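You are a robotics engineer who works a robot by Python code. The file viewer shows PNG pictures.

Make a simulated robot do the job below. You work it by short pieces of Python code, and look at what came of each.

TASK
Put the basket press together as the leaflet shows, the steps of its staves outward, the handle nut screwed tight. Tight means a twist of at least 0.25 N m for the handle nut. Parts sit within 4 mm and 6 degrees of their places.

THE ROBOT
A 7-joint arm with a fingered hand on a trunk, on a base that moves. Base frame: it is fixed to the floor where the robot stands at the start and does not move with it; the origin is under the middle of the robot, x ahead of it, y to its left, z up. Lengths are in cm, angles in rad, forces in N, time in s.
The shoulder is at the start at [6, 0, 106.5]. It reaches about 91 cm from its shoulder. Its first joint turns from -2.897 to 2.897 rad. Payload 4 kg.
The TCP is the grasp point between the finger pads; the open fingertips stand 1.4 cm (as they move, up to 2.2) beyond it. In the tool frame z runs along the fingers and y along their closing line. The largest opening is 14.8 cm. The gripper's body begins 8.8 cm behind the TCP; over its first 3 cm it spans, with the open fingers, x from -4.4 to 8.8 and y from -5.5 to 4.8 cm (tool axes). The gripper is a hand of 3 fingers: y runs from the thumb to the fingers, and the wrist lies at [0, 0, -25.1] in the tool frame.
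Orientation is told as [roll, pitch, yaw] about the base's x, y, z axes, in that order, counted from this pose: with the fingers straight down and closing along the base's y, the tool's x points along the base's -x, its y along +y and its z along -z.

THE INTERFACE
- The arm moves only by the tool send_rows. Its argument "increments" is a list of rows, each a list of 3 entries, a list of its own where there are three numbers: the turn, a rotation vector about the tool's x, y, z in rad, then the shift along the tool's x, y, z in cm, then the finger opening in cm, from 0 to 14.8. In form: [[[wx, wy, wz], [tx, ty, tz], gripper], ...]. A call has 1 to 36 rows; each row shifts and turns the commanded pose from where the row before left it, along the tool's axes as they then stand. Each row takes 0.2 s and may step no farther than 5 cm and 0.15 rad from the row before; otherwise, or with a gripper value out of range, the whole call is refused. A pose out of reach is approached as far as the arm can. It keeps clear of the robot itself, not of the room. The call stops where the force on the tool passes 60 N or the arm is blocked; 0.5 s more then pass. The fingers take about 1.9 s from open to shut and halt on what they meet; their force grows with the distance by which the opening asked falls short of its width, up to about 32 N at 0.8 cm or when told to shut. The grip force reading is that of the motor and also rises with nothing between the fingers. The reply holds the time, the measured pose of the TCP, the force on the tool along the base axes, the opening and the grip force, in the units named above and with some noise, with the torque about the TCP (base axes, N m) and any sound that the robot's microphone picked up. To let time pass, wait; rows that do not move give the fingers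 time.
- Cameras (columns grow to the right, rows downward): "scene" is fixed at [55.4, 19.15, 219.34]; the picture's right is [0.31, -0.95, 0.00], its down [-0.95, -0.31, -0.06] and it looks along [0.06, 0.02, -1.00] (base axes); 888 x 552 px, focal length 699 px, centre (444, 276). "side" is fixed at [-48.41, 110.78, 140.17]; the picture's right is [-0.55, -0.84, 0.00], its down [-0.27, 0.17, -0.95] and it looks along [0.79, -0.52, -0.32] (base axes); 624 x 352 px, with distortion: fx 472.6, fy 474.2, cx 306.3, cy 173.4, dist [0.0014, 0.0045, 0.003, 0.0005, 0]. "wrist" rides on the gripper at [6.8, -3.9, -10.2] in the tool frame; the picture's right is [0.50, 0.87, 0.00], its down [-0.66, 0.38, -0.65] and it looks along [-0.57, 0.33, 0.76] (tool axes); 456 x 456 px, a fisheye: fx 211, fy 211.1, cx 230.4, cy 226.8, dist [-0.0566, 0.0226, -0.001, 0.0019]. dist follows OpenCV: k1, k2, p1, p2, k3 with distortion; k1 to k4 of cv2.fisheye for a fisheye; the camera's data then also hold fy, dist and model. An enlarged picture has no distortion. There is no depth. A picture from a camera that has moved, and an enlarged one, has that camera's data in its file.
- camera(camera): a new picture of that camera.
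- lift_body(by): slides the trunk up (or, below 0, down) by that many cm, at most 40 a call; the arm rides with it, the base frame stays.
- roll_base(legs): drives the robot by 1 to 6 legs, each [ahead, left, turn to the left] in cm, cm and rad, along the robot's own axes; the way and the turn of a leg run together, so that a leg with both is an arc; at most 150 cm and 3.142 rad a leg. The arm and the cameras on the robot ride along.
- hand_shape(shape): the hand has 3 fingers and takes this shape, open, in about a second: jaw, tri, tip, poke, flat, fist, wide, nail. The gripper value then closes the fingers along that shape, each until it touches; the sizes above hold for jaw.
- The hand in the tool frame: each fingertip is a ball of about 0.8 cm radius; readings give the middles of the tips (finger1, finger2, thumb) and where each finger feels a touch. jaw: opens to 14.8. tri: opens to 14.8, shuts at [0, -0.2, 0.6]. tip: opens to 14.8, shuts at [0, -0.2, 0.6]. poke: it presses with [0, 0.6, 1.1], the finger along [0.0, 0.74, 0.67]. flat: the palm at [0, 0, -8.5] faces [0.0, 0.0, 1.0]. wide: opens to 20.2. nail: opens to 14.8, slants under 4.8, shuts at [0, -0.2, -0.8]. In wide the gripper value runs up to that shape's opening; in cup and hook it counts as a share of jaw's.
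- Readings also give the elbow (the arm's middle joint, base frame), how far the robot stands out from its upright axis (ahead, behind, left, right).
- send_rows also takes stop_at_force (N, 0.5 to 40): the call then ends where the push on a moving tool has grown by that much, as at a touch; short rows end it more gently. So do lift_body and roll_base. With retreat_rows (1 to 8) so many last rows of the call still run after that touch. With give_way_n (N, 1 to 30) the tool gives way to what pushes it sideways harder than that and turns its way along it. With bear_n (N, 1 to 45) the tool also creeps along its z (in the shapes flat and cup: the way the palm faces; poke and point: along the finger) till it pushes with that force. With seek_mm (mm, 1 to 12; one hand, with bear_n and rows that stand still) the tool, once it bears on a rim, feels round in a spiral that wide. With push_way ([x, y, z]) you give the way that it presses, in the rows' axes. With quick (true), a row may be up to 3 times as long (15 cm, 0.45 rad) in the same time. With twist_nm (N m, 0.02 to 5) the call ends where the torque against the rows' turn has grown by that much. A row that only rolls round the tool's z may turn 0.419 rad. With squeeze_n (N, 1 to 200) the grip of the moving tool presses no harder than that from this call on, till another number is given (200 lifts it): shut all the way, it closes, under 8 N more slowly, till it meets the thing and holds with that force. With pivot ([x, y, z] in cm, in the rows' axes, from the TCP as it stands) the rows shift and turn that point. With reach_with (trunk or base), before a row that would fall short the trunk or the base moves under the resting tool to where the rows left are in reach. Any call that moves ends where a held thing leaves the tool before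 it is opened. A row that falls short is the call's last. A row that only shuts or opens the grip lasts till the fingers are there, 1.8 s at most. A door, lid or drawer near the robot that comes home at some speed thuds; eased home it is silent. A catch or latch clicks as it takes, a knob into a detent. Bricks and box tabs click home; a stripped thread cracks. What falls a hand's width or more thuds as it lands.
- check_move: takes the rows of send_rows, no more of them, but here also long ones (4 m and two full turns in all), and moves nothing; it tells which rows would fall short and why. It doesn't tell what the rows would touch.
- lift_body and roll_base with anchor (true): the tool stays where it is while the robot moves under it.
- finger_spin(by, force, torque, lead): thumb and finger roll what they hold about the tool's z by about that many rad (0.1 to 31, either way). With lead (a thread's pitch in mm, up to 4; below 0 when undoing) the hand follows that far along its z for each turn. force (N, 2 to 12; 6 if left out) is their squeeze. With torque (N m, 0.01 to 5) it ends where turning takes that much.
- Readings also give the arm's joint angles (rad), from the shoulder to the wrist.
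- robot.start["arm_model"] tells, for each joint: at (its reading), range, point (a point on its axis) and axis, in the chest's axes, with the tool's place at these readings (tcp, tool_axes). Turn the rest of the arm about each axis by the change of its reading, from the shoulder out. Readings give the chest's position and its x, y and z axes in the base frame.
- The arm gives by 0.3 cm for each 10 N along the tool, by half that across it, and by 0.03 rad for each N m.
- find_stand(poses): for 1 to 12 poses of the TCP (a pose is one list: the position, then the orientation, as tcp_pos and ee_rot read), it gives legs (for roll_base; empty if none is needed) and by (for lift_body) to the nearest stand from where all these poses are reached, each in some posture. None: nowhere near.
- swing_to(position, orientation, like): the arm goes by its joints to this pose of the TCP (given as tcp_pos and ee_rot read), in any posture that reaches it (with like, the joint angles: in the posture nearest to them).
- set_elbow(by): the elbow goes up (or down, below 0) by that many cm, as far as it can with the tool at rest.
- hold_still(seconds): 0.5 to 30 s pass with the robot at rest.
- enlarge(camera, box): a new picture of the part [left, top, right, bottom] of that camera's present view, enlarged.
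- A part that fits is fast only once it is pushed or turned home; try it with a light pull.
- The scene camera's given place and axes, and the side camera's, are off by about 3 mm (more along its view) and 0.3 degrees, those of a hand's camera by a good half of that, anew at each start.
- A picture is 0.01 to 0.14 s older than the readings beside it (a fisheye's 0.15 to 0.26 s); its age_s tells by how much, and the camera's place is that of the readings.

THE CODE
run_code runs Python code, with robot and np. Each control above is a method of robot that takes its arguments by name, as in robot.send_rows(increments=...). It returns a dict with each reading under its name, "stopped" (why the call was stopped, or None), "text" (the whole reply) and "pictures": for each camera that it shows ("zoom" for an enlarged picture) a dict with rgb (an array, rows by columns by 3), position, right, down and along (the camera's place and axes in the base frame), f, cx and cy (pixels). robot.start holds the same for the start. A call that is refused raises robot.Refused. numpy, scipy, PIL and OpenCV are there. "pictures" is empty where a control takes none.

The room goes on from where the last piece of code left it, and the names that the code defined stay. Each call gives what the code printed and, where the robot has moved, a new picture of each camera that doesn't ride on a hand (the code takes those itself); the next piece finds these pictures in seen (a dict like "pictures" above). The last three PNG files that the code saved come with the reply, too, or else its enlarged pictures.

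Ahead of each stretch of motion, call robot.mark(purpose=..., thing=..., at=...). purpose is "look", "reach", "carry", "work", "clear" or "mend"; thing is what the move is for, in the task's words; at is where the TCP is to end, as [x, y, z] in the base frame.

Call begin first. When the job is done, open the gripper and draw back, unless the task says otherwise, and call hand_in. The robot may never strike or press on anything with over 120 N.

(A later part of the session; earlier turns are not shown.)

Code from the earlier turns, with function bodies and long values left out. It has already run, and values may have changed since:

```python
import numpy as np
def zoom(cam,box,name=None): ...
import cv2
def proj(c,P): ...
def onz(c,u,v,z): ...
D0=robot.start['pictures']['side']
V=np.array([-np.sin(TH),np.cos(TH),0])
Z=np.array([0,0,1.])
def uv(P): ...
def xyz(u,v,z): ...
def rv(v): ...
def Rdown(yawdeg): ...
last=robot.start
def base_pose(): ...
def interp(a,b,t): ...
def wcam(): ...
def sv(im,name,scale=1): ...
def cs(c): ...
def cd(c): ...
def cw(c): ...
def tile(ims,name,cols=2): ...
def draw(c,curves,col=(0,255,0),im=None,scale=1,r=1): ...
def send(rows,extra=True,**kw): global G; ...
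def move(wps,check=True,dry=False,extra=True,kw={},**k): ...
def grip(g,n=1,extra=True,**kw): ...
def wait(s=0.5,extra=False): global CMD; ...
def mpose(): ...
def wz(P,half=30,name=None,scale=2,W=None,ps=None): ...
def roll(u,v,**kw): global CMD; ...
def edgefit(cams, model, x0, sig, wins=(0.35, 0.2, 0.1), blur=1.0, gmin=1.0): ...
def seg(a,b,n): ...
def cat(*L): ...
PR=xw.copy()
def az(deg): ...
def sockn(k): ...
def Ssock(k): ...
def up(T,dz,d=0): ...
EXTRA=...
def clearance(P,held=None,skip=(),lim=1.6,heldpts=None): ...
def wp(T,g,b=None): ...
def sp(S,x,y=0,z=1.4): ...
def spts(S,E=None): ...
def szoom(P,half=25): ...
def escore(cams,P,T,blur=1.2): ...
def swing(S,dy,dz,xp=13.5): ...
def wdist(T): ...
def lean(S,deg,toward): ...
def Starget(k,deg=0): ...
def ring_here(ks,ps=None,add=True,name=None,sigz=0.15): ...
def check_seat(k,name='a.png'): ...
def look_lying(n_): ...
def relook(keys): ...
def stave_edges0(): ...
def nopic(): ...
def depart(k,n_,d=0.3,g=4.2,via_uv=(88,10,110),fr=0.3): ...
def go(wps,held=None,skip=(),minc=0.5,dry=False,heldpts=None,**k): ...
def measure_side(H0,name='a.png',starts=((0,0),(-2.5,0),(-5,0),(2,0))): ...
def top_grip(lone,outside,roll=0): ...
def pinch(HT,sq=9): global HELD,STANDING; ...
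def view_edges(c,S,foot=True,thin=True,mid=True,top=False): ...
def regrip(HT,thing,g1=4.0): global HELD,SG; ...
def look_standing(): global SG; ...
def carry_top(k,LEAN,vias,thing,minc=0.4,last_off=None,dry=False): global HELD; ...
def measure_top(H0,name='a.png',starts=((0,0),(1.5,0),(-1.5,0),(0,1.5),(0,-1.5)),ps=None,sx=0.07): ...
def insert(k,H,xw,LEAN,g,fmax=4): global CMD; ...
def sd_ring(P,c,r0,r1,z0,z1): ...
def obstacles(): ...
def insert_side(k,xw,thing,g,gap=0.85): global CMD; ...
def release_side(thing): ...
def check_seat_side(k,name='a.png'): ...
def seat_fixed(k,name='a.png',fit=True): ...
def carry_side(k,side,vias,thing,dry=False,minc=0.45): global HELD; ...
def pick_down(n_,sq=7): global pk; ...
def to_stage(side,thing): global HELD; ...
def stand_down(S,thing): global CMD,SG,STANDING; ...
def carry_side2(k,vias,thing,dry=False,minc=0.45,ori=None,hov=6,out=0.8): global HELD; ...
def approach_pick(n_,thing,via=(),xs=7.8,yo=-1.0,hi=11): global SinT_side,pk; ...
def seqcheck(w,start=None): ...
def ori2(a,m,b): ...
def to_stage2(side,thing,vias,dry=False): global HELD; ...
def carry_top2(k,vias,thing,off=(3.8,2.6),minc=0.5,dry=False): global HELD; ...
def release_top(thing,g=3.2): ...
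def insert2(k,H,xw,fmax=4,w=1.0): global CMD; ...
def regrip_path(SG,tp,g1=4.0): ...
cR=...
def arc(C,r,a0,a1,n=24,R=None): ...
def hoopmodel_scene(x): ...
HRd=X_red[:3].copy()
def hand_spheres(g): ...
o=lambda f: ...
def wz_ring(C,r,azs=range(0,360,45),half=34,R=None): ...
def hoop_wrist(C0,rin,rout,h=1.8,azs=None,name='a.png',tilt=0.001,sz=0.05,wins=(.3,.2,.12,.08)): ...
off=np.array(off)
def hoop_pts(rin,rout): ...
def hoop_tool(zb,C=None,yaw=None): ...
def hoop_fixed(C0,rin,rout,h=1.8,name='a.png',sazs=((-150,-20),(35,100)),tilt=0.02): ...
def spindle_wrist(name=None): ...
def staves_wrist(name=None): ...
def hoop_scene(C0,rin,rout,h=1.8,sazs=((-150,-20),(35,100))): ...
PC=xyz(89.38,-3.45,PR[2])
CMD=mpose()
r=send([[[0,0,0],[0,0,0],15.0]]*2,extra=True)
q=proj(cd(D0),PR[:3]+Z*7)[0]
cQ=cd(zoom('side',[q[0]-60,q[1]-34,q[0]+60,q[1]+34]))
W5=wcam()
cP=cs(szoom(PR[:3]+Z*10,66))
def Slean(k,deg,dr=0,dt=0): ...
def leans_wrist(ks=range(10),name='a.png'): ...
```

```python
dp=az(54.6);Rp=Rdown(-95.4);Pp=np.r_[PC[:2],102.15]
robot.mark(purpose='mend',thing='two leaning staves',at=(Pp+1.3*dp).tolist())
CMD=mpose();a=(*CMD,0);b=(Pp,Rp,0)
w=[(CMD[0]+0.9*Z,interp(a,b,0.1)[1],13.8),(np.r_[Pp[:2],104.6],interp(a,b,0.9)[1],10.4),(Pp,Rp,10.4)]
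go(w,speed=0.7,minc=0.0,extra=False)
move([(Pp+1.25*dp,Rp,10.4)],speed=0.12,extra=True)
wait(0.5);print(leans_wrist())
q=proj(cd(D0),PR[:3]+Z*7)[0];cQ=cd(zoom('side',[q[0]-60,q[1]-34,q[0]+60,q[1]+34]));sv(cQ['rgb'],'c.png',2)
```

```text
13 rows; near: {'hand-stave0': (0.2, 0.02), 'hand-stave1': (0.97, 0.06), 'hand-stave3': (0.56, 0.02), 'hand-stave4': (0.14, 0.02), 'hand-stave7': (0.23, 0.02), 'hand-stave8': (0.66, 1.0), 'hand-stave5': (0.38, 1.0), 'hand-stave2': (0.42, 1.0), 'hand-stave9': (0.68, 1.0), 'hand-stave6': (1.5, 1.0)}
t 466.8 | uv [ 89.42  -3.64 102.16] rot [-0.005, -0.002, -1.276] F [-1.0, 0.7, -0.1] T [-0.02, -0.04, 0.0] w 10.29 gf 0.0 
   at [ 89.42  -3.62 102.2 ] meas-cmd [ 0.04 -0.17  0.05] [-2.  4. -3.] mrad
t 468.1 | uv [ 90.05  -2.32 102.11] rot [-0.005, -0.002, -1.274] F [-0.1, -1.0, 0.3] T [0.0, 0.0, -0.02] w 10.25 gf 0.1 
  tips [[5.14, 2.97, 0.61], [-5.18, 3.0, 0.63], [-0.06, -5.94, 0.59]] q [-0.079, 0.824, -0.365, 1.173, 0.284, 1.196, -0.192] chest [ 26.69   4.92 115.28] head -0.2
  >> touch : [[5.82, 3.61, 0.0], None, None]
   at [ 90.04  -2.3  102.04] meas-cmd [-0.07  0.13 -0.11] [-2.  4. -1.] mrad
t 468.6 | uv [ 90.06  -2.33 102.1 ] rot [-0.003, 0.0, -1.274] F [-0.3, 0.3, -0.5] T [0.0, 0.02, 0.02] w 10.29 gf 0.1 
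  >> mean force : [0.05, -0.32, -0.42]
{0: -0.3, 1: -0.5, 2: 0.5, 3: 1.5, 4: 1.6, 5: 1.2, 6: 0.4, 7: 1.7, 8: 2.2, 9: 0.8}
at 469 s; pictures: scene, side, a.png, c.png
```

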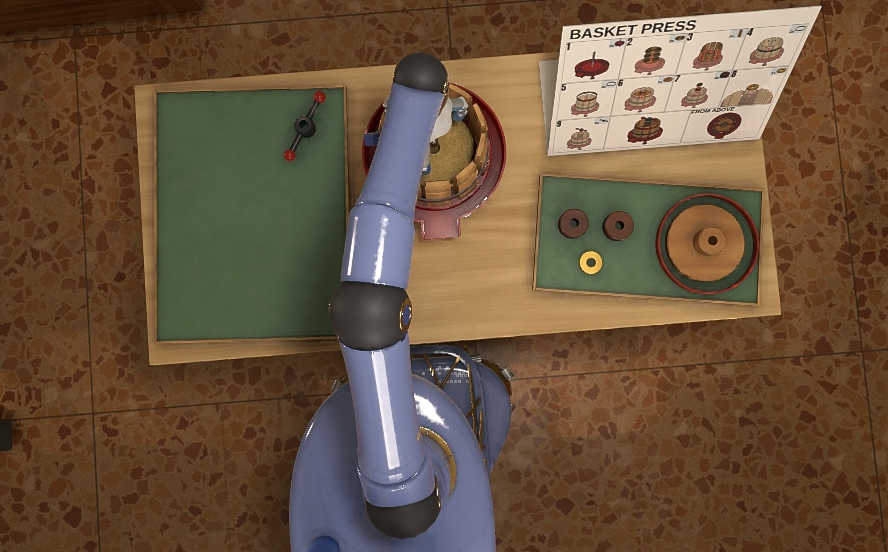

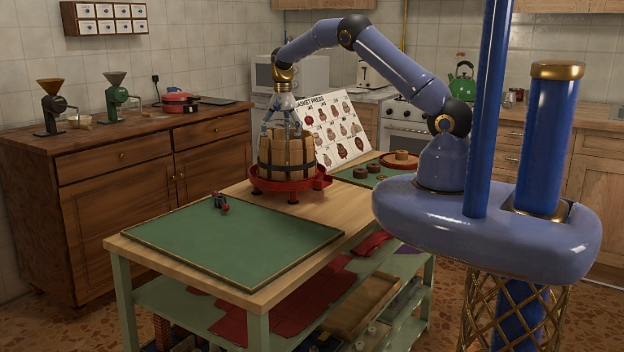

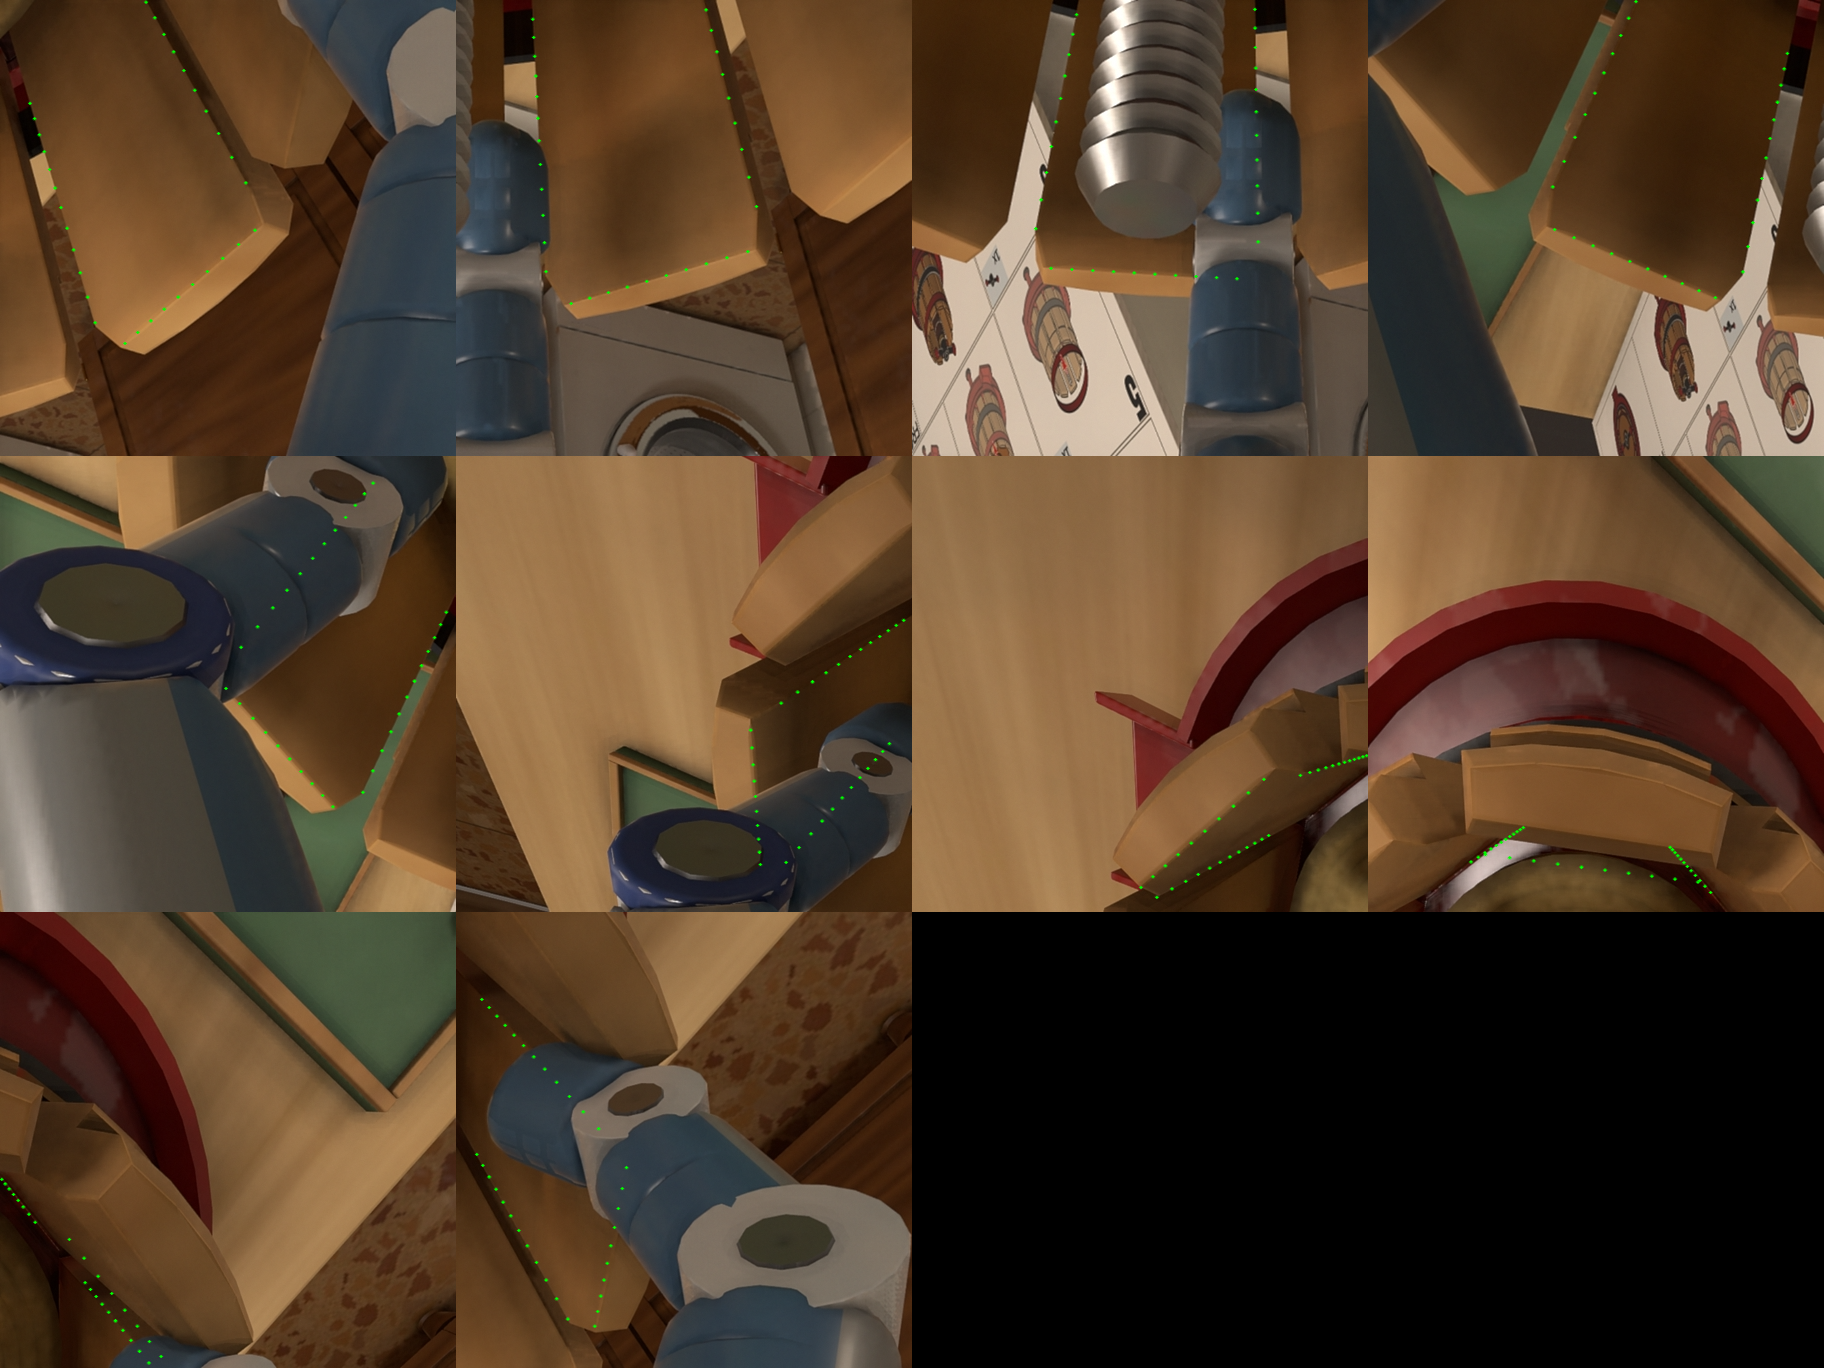

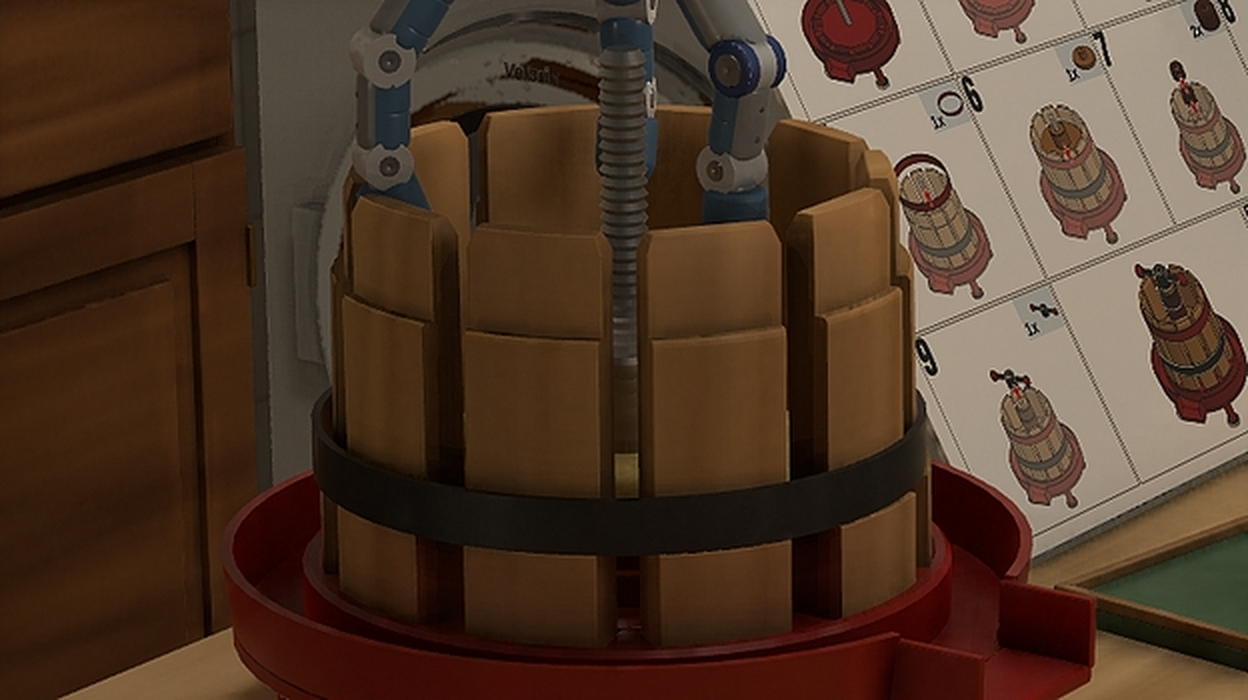

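```python
CMD=mpose()
move([(Pp+0.22*dp,Rp,13.3)],speed=0.1,extra=True)
wait(0.5,extra=True);print(leans_wrist())
q=proj(cd(D0),PR[:3]+Z*7)[0];cQ=cd(zoom('side',[q[0]-60,q[1]-34,q[0]+60,q[1]+34]));sv(cQ['rgb'],'c.png',2)
```

```text
t 472.7 | uv [ 89.66  -3.48 102.19] rot [-0.006, -0.001, -1.272] F [-0.7, 0.3, -0.5] T [0.02, 0.01, 0.05] w 13.25 gf 0.1 
  tips [[6.51, 3.73, 0.59], [-6.43, 3.7, 0.58], [0.02, -7.45, 0.5]] q [-0.059, 0.813, -0.365, 1.187, 0.281, 1.192, -0.215] chest [ 26.68   4.92 115.28] head -0.2
  >> touch : [[6.87, 4.49, 0.81], [-7.31, 3.66, 0.68], None]
   at [ 89.69  -3.5  102.16] meas-cmd [ 0.18 -0.23  0.01] [-1.  3.  1.] mrad
t 473.2 | uv [ 89.66  -3.48 102.19] rot [-0.004, -0.001, -1.272] F [-0.9, 0.5, -0.3] T [-0.01, 0.01, 0.05] w 13.26 gf 0.1 
  tips [[6.51, 3.73, 0.59], [-6.43, 3.7, 0.58], [0.02, -7.45, 0.5]] q [-0.059, 0.813, -0.365, 1.189, 0.281, 1.19, -0.215] chest [ 26.69   4.93 115.28] head -0.2
  >> mean force : [-0.78, 0.52, 0.26]
  >> touch : [[6.93, 4.54, 0.76], [-7.29, 3.75, 0.61], None]
{0: -0.3, 1: -0.7, 2: -0.6, 3: 0.2, 4: 0.5, 5: 1.7, 6: 0.8, 7: 4.0, 8: 0.2, 9: 0.5}
at 473 s; pictures: scene, side, a.png, c.png
```

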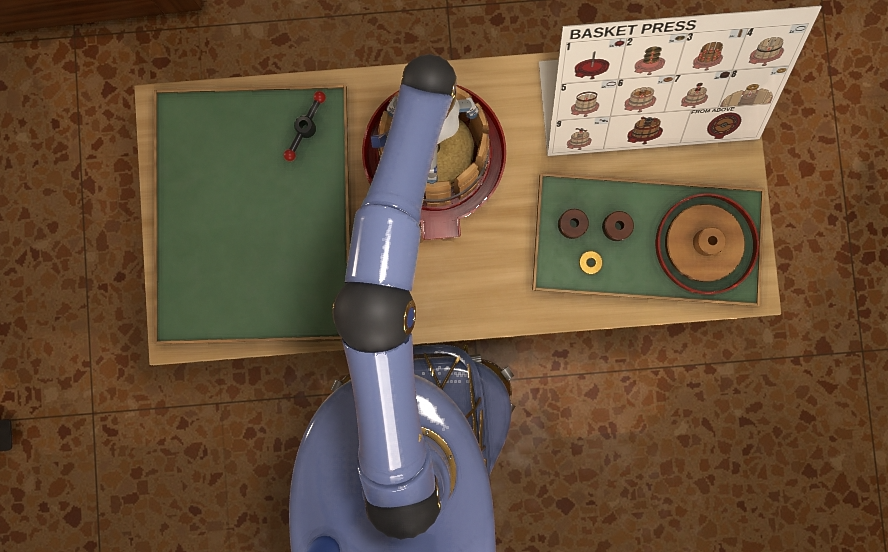

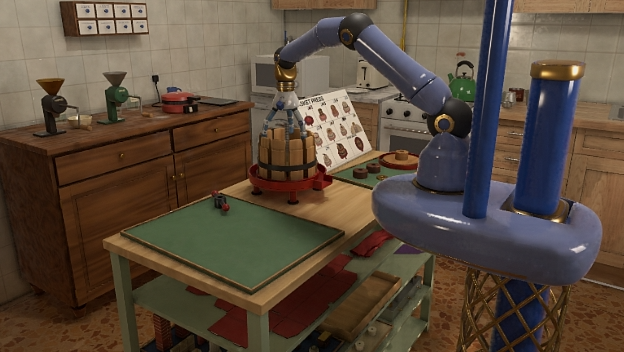

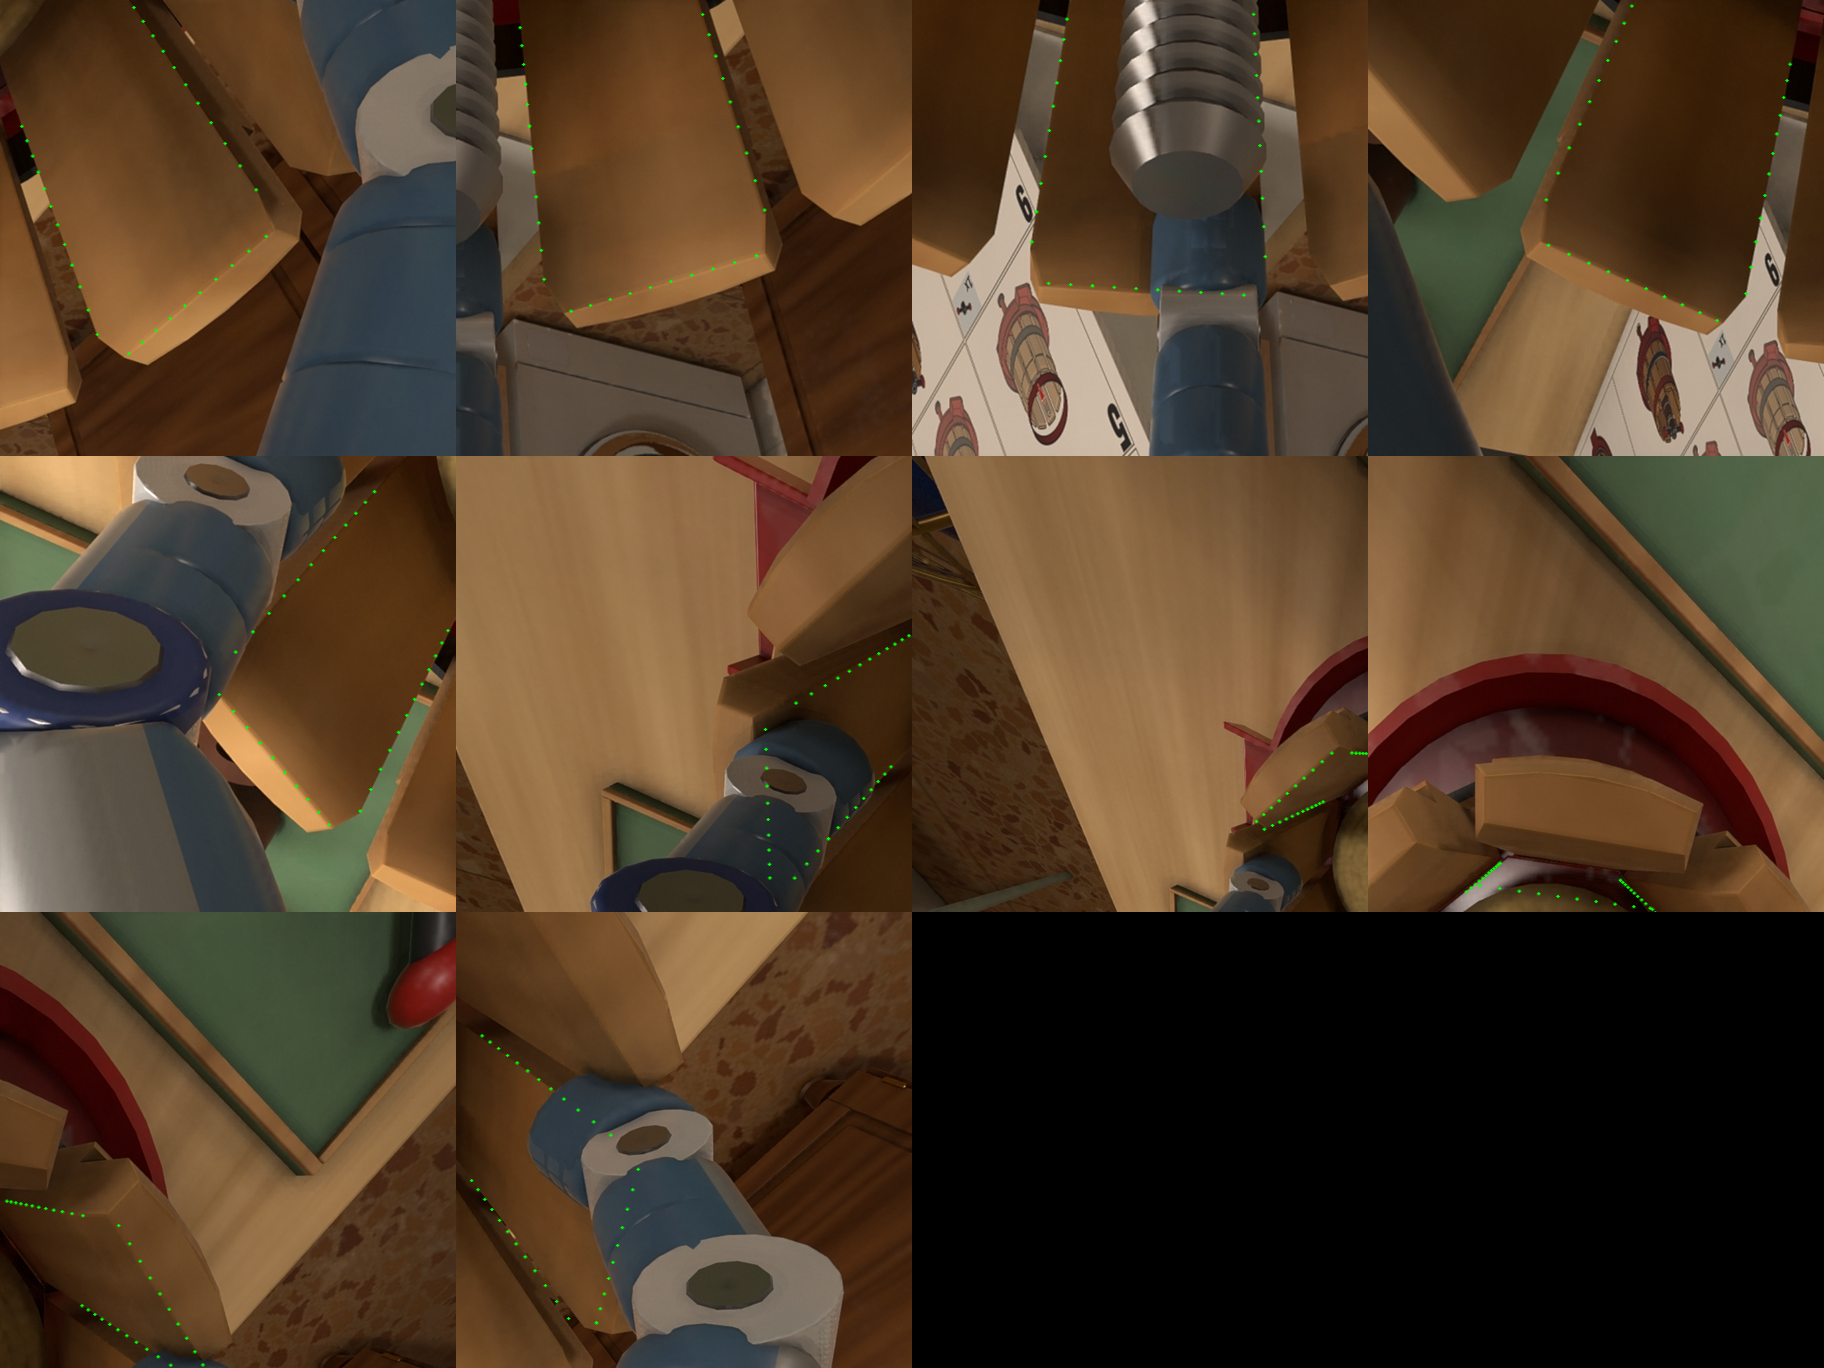

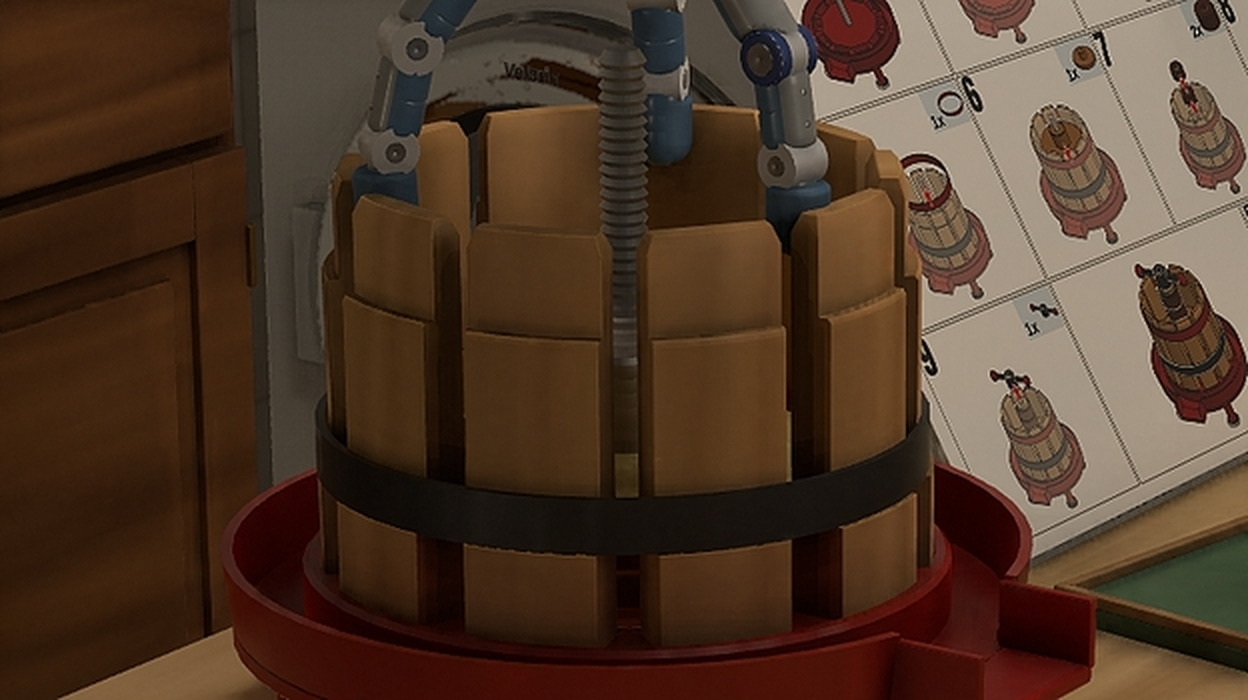

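```python
A_,B_,C_,D_=[onz(cR,x/1.5,y/1.5,83.35) for x,y in ((1017,63),(985,812),(330,16),(300,762))]
print([uv(p).round(2) for p in (A_,B_,C_,D_)])
WALLS=[(C_,A_),(A_,B_),(B_,D_)]
def wall_d(P):
    out=[]
    for p,q in WALLS:
        t=(q-p)/np.linalg.norm(q-p);n=np.cross(Z,t);n*=np.sign((p-HRd)@n)
        s=(P-p)@n;dx=np.maximum(np.abs(s-0.25)-0.25,0);dz=np.maximum(P[:,2]-83.45,0);out.append(np.hypot(dx,dz))
    return np.min(out,0)
EXTRA['wallsR']=lambda P:np.where((P@V<-21)&(P@V>-68),wall_d(P),9)
for yaw in (-58,-62,-66,-70,-74):
    T=(np.r_[HRd[:2],82.95],Rdown(yaw));print(yaw,{k[1]:v[0] for k,v in clearance([(*up(T,.3),20.2),(*up(T,-0.3),20.2)]).items()})
print(hand_spheres(20.2)[:7].round(2),hand_spheres(19.2)[:1].round(2))
```

```text
[array([ 78.25, -66.82,  83.35]), array([ 56.49, -63.64,  83.35]), array([ 81.18, -46.89,  83.35]), array([ 59.46, -43.96,  83.35])]
-58 {'trayR': -0.13, 'redhoop': 0.04, 'wallsR': 0.23, 'table': 1.22}
-62 {'trayR': -0.13, 'redhoop': 0.04, 'wallsR': 0.48, 'table': 1.22}
-66 {'trayR': -0.13, 'redhoop': 0.04, 'wallsR': 0.77, 'table': 1.22}
-70 {'trayR': -0.13, 'redhoop': 0.04, 'wallsR': 0.5, 'table': 1.22}
-74 {'trayR': -0.13, 'redhoop': 0.04, 'wallsR': 0.21, 'table': 1.22}
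[[  9.4    5.43  -1.42   0.9 ]
 [  9.26   5.35  -2.24   0.98]
 [  9.13   5.27  -3.06   1.05]
 [  8.19   4.73  -4.33   1.1 ]
 [  7.25   4.19  -5.6    1.15]
 [  5.27   3.04  -7.1    1.12]
 [  2.25   1.3  -11.     2.4 ]] [[ 8.97  5.18 -0.97  0.9 ]]
at 473 s; pictures: none, as the robot has not moved
```

```python
EXTRA['hoopB']=lambda P:sd_ring(P,PR,9.84,10.15,92.57,94.37)
gp=(np.r_[HRd[:2],83.15],Rdown(-66));VB=-4.0
b0,h0=base_pose();sh=uv(np.r_[b0,0]);print(sh);dv=sh[1]-VB
robot.mark(purpose='reach',thing='red hoop',at=gp[0].tolist())
CMD=mpose();a=(*CMD,0);b=(*gp,0);o=lambda f:interp(a,b,f)[1]
w=[(CMD[0]+0.6*Z,CMD[1],11.8,0.4),(CMD[0]+6*Z,CMD[1],11.8),(xyz(83,-13,110),o(0.3),14),(xyz(71,-38,100),o(0.9),20.2),(gp[0]+dv*V+9*Z,gp[1],20.2)]
go(w,speed=0.9,minc=-0.3,extra=False)
roll(26.9,VB)
cP=cs(szoom(PR[:3]+Z*10,66));sv(cP['rgb'],'b.png',1.5)
def leans_scene():
    out=[]
    for k in range(10):
        S=Ssock(k);c=cs(szoom(sp(S,13),22));E=view_edges(c,S,foot=False,mid=False,top=True);keep=E[0][:,0]>14.0;E=(E[0][keep],E[1][keep]);best=[]
        m=lambda x:(spts(Slean(k,x[0],off[k][2],off[k][1]+x[1]),E),E[1]@Slean(k,x[0])[1].T)
        for d0 in (-1,0,1,2,3,4):
            x,e,n=edgefit([c],m,[d0,0],[3,.15],wins=(.15,.1,.06));best.append((escore([c],*m(x)),x))
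        best.sort(key=lambda b:-b[0]);out.append(round(float(best[0][1][0]),1))
    return out
print(leans_scene())
```

```text
[26.69  4.93  0.  ]
17 rows; near: {'hand-stave1': (0.94, 0.01), 'hand-stave2': (-0.63, 0.01), 'hand-stave5': (-0.21, 0.01), 'hand-stave6': (1.31, 0.01), 'hand-stave8': (-0.09, 0.01), 'hand-stave9': (-0.36, 0.01), 'hand-spindle': (1.29, 0.26)}
t 477.0 | uv [ 68.33 -45.67  91.95] rot [0.007, -0.001, -0.768] F [0.0, 0.1, 0.4] T [0.01, 0.0, -0.02] w 20.04 gf 0.0 
   at [ 68.39 -45.75  91.95] meas-cmd [-0.33  0.2  -0.2 ] [ 2. -8. -7.] mrad
t 478.6 | uv [ 69.06 -54.03  91.99] rot [0.008, -0.003, -0.759] F [-0.4, -0.4, -0.4] T [0.03, -0.01, -0.01] w 19.99 gf 0.1 
  tips [[9.5, 5.58, -1.21], [-9.58, 5.5, -1.25], [-0.07, -10.78, -1.26]] q [0.836, 1.086, -0.267, 0.963, 0.269, 1.121, -1.496] chest [ 26.98  -3.78 115.35] head 0.22
[-1.5, -0.1, -1.3, 0.4, 0.2, 0.5, -0.2, 0.2, -0.9, -1.2]
at 479 s; pictures: scene, side, b.png
```

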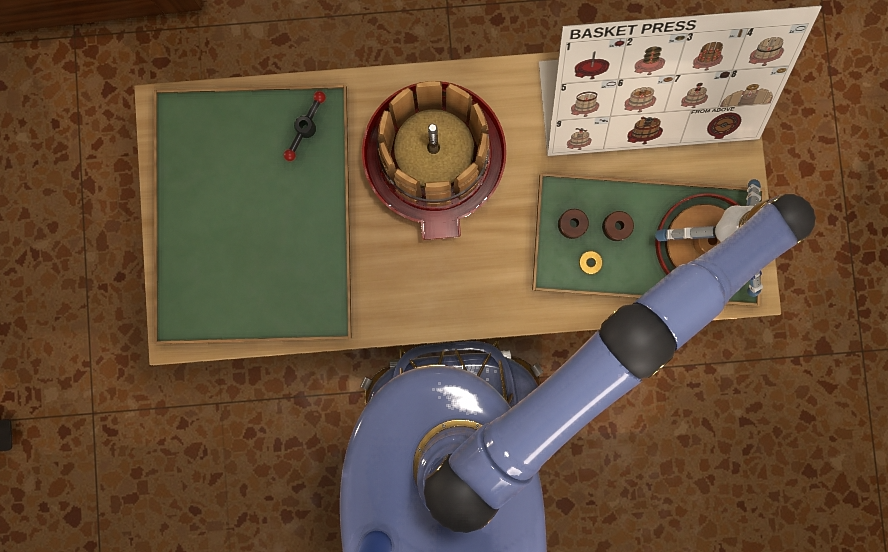

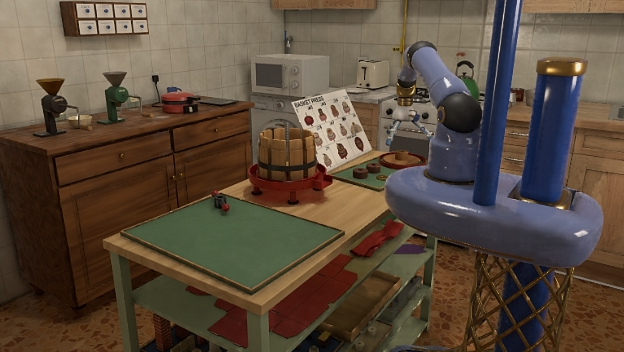

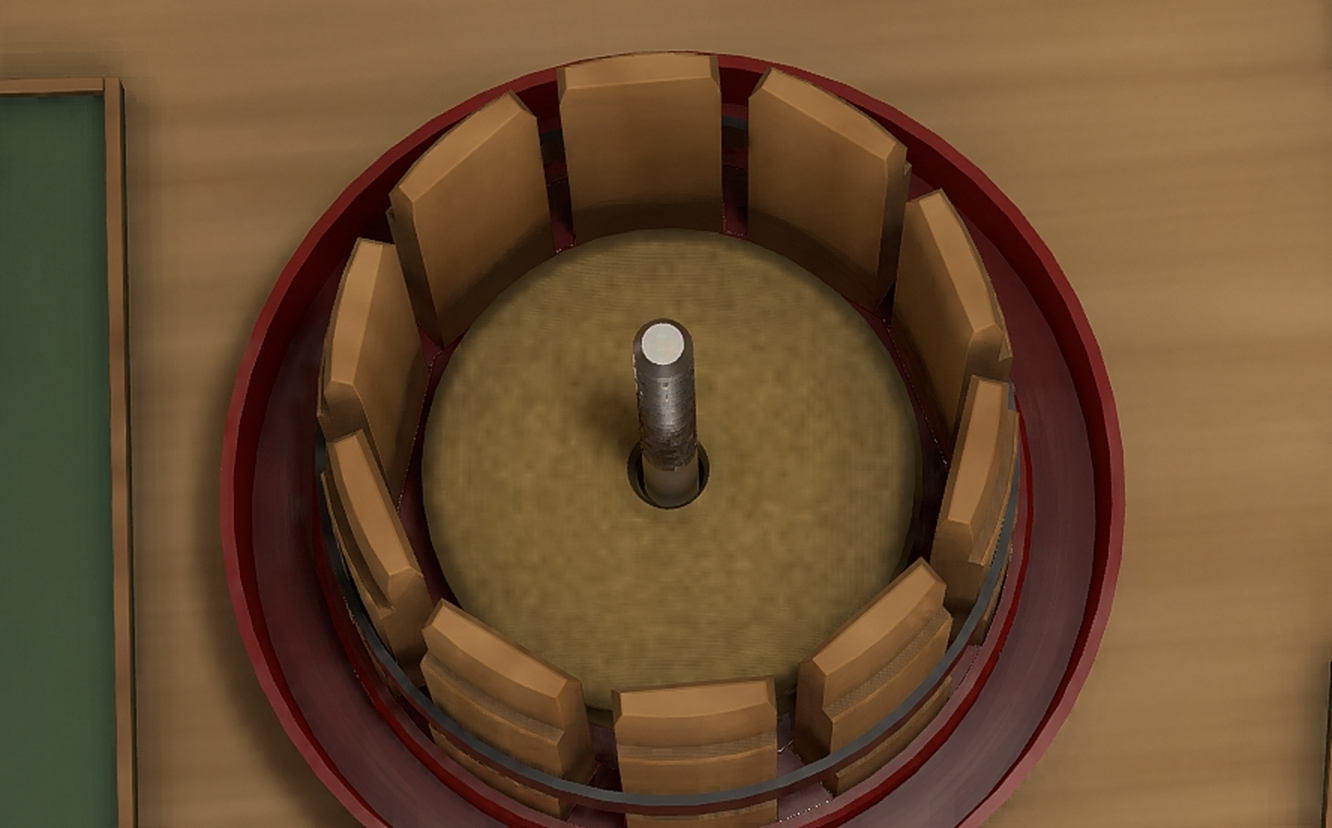

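```python
sv(cv2.absdiff(cP['rgb'],cP['rgb']),'none.png',0.1) if False else None
go([wp(up(gp,5),20.2),wp(up(gp,2.0),20.2)],speed=0.6,minc=0.2,extra=False)
wait(0.5)
xh=hoop_wrist(HRd,9.385,9.70,azs=(0,30,-30,110,-110,150,-150))
W5=wcam();sv(W5['rgb'],'b.png',2)
```

```text
5 rows; near: {'hand-redhoop': (1.3, 1.0)}
t 480.1 | uv [ 68.51 -54.92  85.16] rot [-0.002, 0.004, -0.762] F [0.1, 0.1, 1.5] T [0.0, -0.01, -0.02] w 19.99 gf 0.1 
   at [ 68.46 -54.88  85.15] meas-cmd [-0.26 -0.    0.  ] [ 3.  2. -1.] mrad
t 480.6 | uv [ 68.49 -54.95  85.15] rot [-0.002, 0.004, -0.762] F [-0.2, -0.1, 0.0] T [0.01, -0.03, -0.01] w 19.99 gf 0.0 
  >> mean force : [-0.4, -0.02, 0.14]
   hoop top centre [ 68.73 -54.85  84.65] tilt deg (about u,v) [-0.  0.] 0.004 171
at 481 s; pictures: scene, side, a.png, b.png
```

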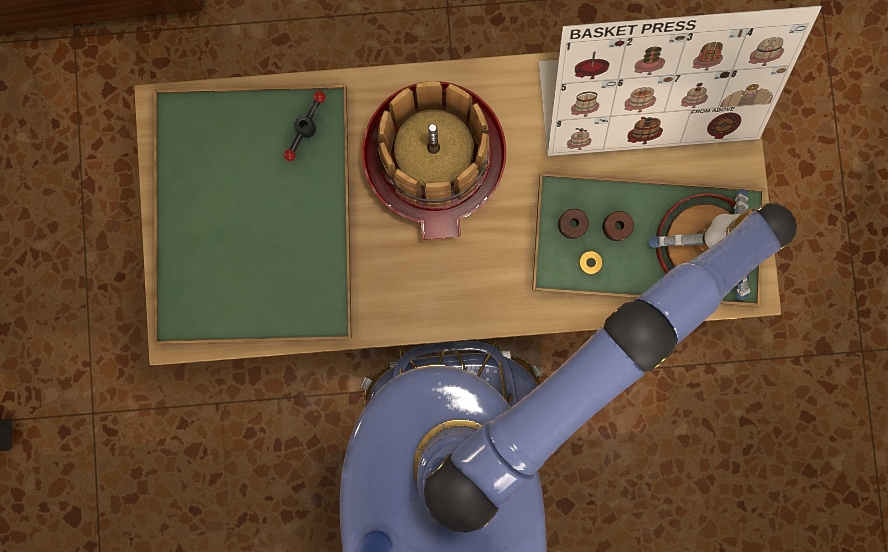

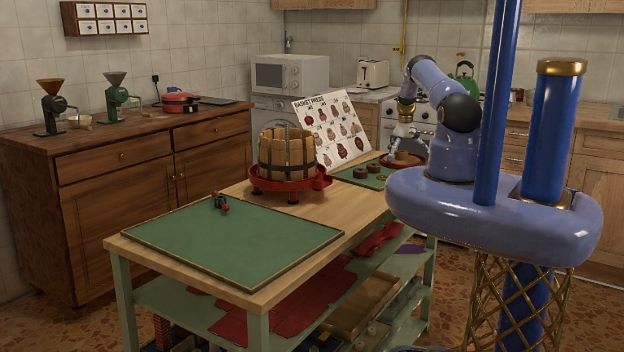

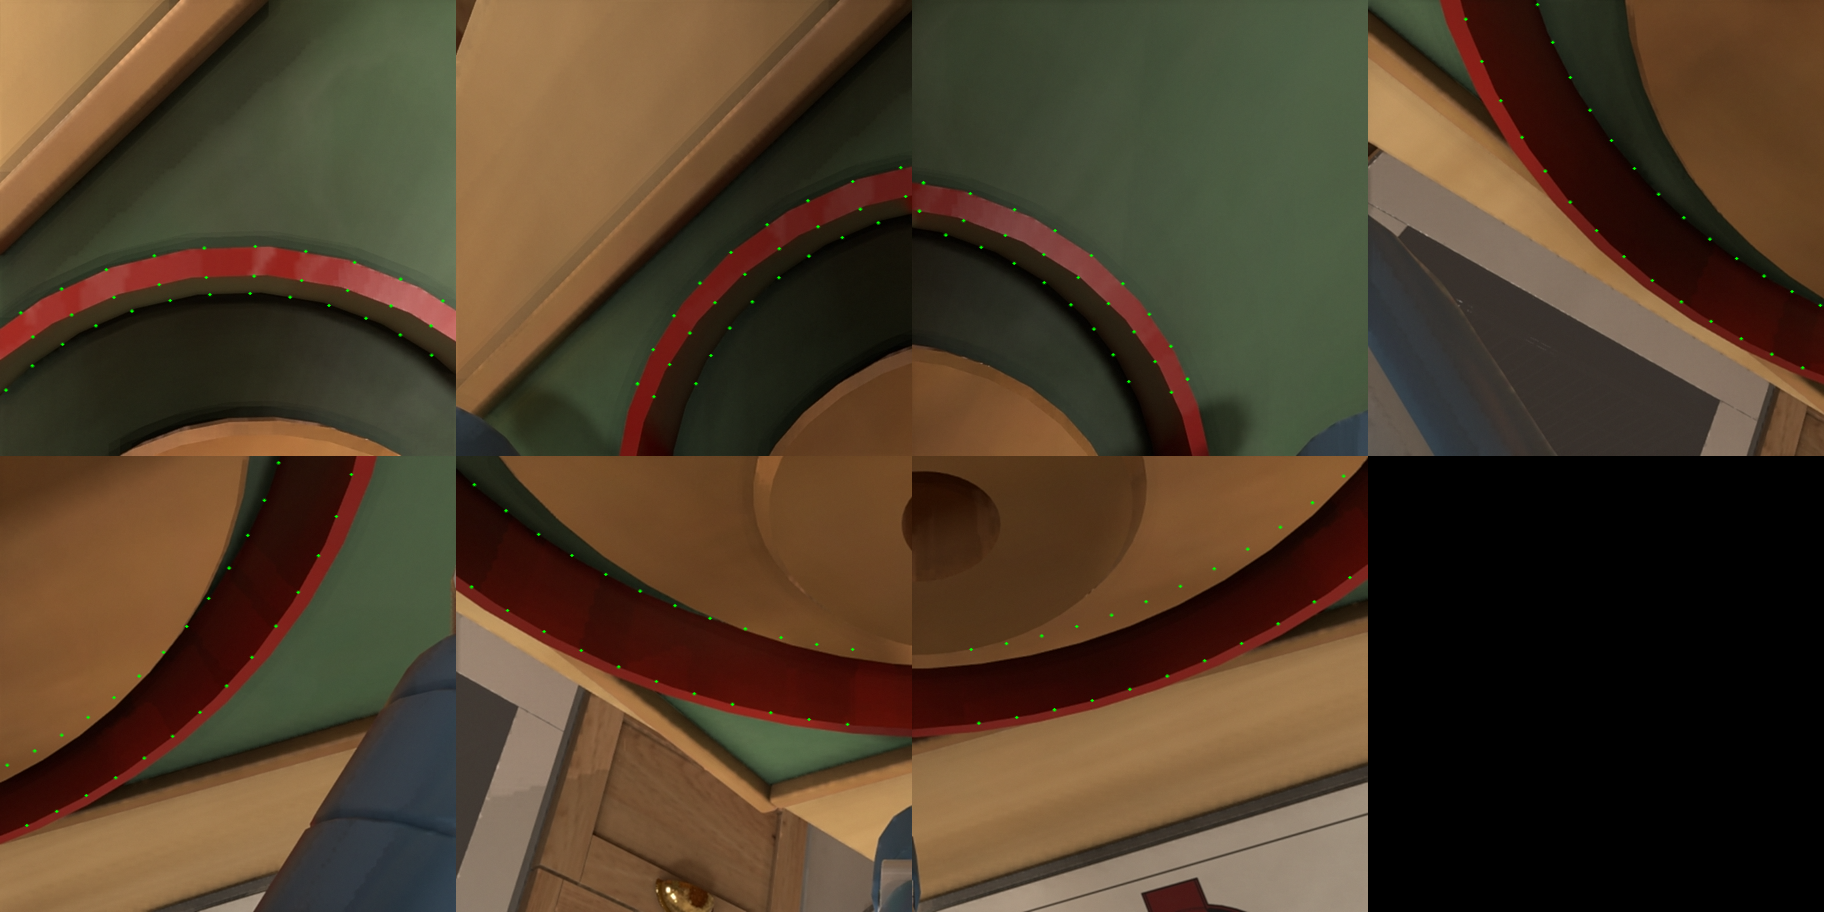

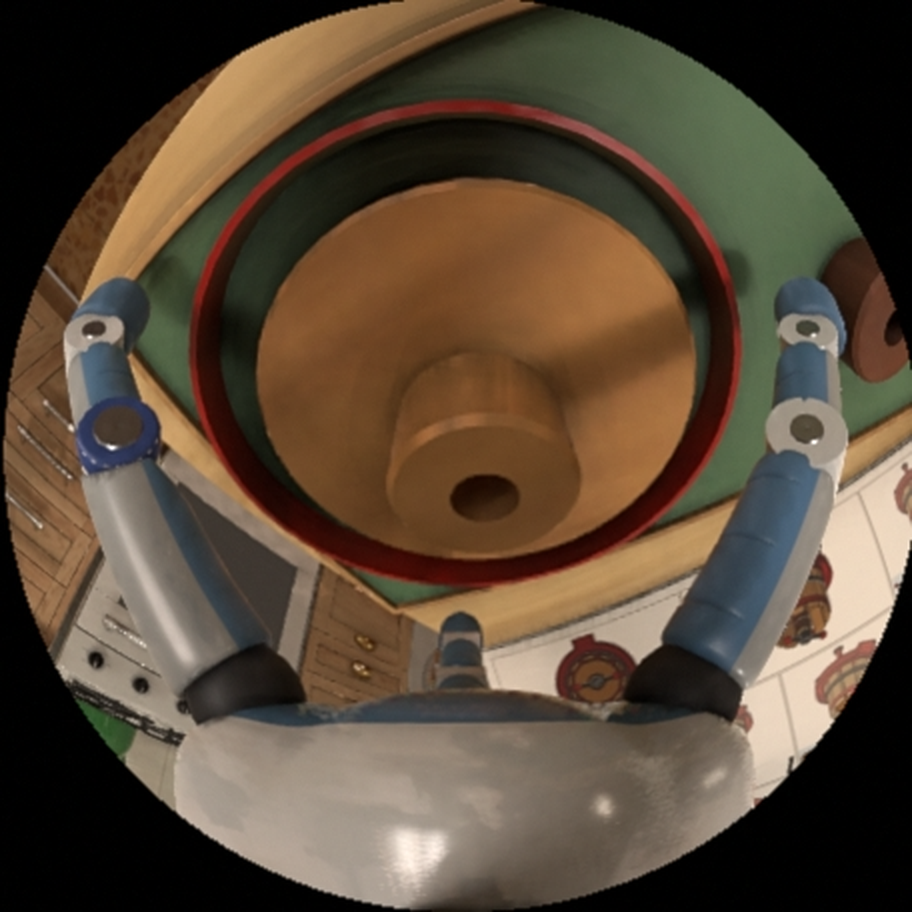

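```python
HRd=(xh[:3]+HRd)/2;gp=(np.r_[HRd[:2],83.1],Rdown(-66));CMD=mpose()
move([wp(up(gp,1.2),20.2),wp(gp,20.2)],speed=0.22,kw=dict(stop_at_force=2.5),extra=True)
if not last['stopped']:
    GR=18.2;grip(GR,n=2,squeeze_n=6);wait(0.5,extra=True)
    q=proj(cd(D0),mpose()[0]+3*Z)[0];cQ=cd(zoom('side',[q[0]-40,q[1]-22,q[0]+40,q[1]+22]));sv(cQ['rgb'],'c.png',2)
    W5=wcam();sv(W5['rgb'],'b.png',2)
```

```text
t 482.2 | uv [ 68.9  -54.85  83.1 ] rot [-0.002, 0.004, -0.762] F [-0.4, -0.1, 0.8] T [0.0, 0.02, 0.0] w 19.99 gf 0.1 
  tips [[9.5, 5.58, -1.21], [-9.58, 5.5, -1.25], [-0.07, -10.78, -1.26]] q [0.86, 1.271, -0.243, 0.869, 0.271, 1.03, -1.491] chest [ 26.99  -3.77 115.35] head 0.22
   at [ 68.9  -54.87  83.08] meas-cmd [ 0.18 -0.01 -0.02] [ 3.  3. -1.] mrad
t 483.3 | uv [ 68.99 -54.85  83.25] rot [0.0, 0.002, -0.76] F [-2.4, 0.1, 2.9] T [-0.06, -0.12, 0.06] w 19.47 gf 5.9 
  tips [[9.05, 5.26, -0.74], [-9.05, 5.28, -0.85], [-0.02, -10.34, -1.02]] q [0.86, 1.267, -0.243, 0.874, 0.271, 1.026, -1.492] chest [ 26.95  -3.75 115.35] head 0.21
  >> mean force : [-0.52, 0.31, 1.46]
  >> touch : [[8.19, 4.82, -1.38], [-8.22, 4.82, -1.38], [-0.11, -9.71, -1.36]]
   at [ 68.94 -54.85  83.22] meas-cmd [0.13 0.02 0.13] [-1. -1.  0.] mrad
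t 483.8 | uv [ 69.   -54.86  83.25] rot [0.0, 0.0, -0.76] F [-0.7, -0.8, 3.5] T [0.0, -0.01, 0.01] w 19.46 gf 6.1 
  tips [[9.05, 5.26, -0.74], [-9.05, 5.28, -0.85], [-0.02, -10.34, -1.02]] q [0.86, 1.265, -0.241, 0.878, 0.271, 1.023, -1.494] chest [ 26.97  -3.75 115.35] head 0.22
  >> mean force : [-0.83, 0.03, 2.67]
  >> touch : [[8.26, 4.85, -1.36], [-8.33, 4.76, -1.34], [-0.06, -9.73, -1.35]]
at 484 s; pictures: scene, side, c.png, b.png
```

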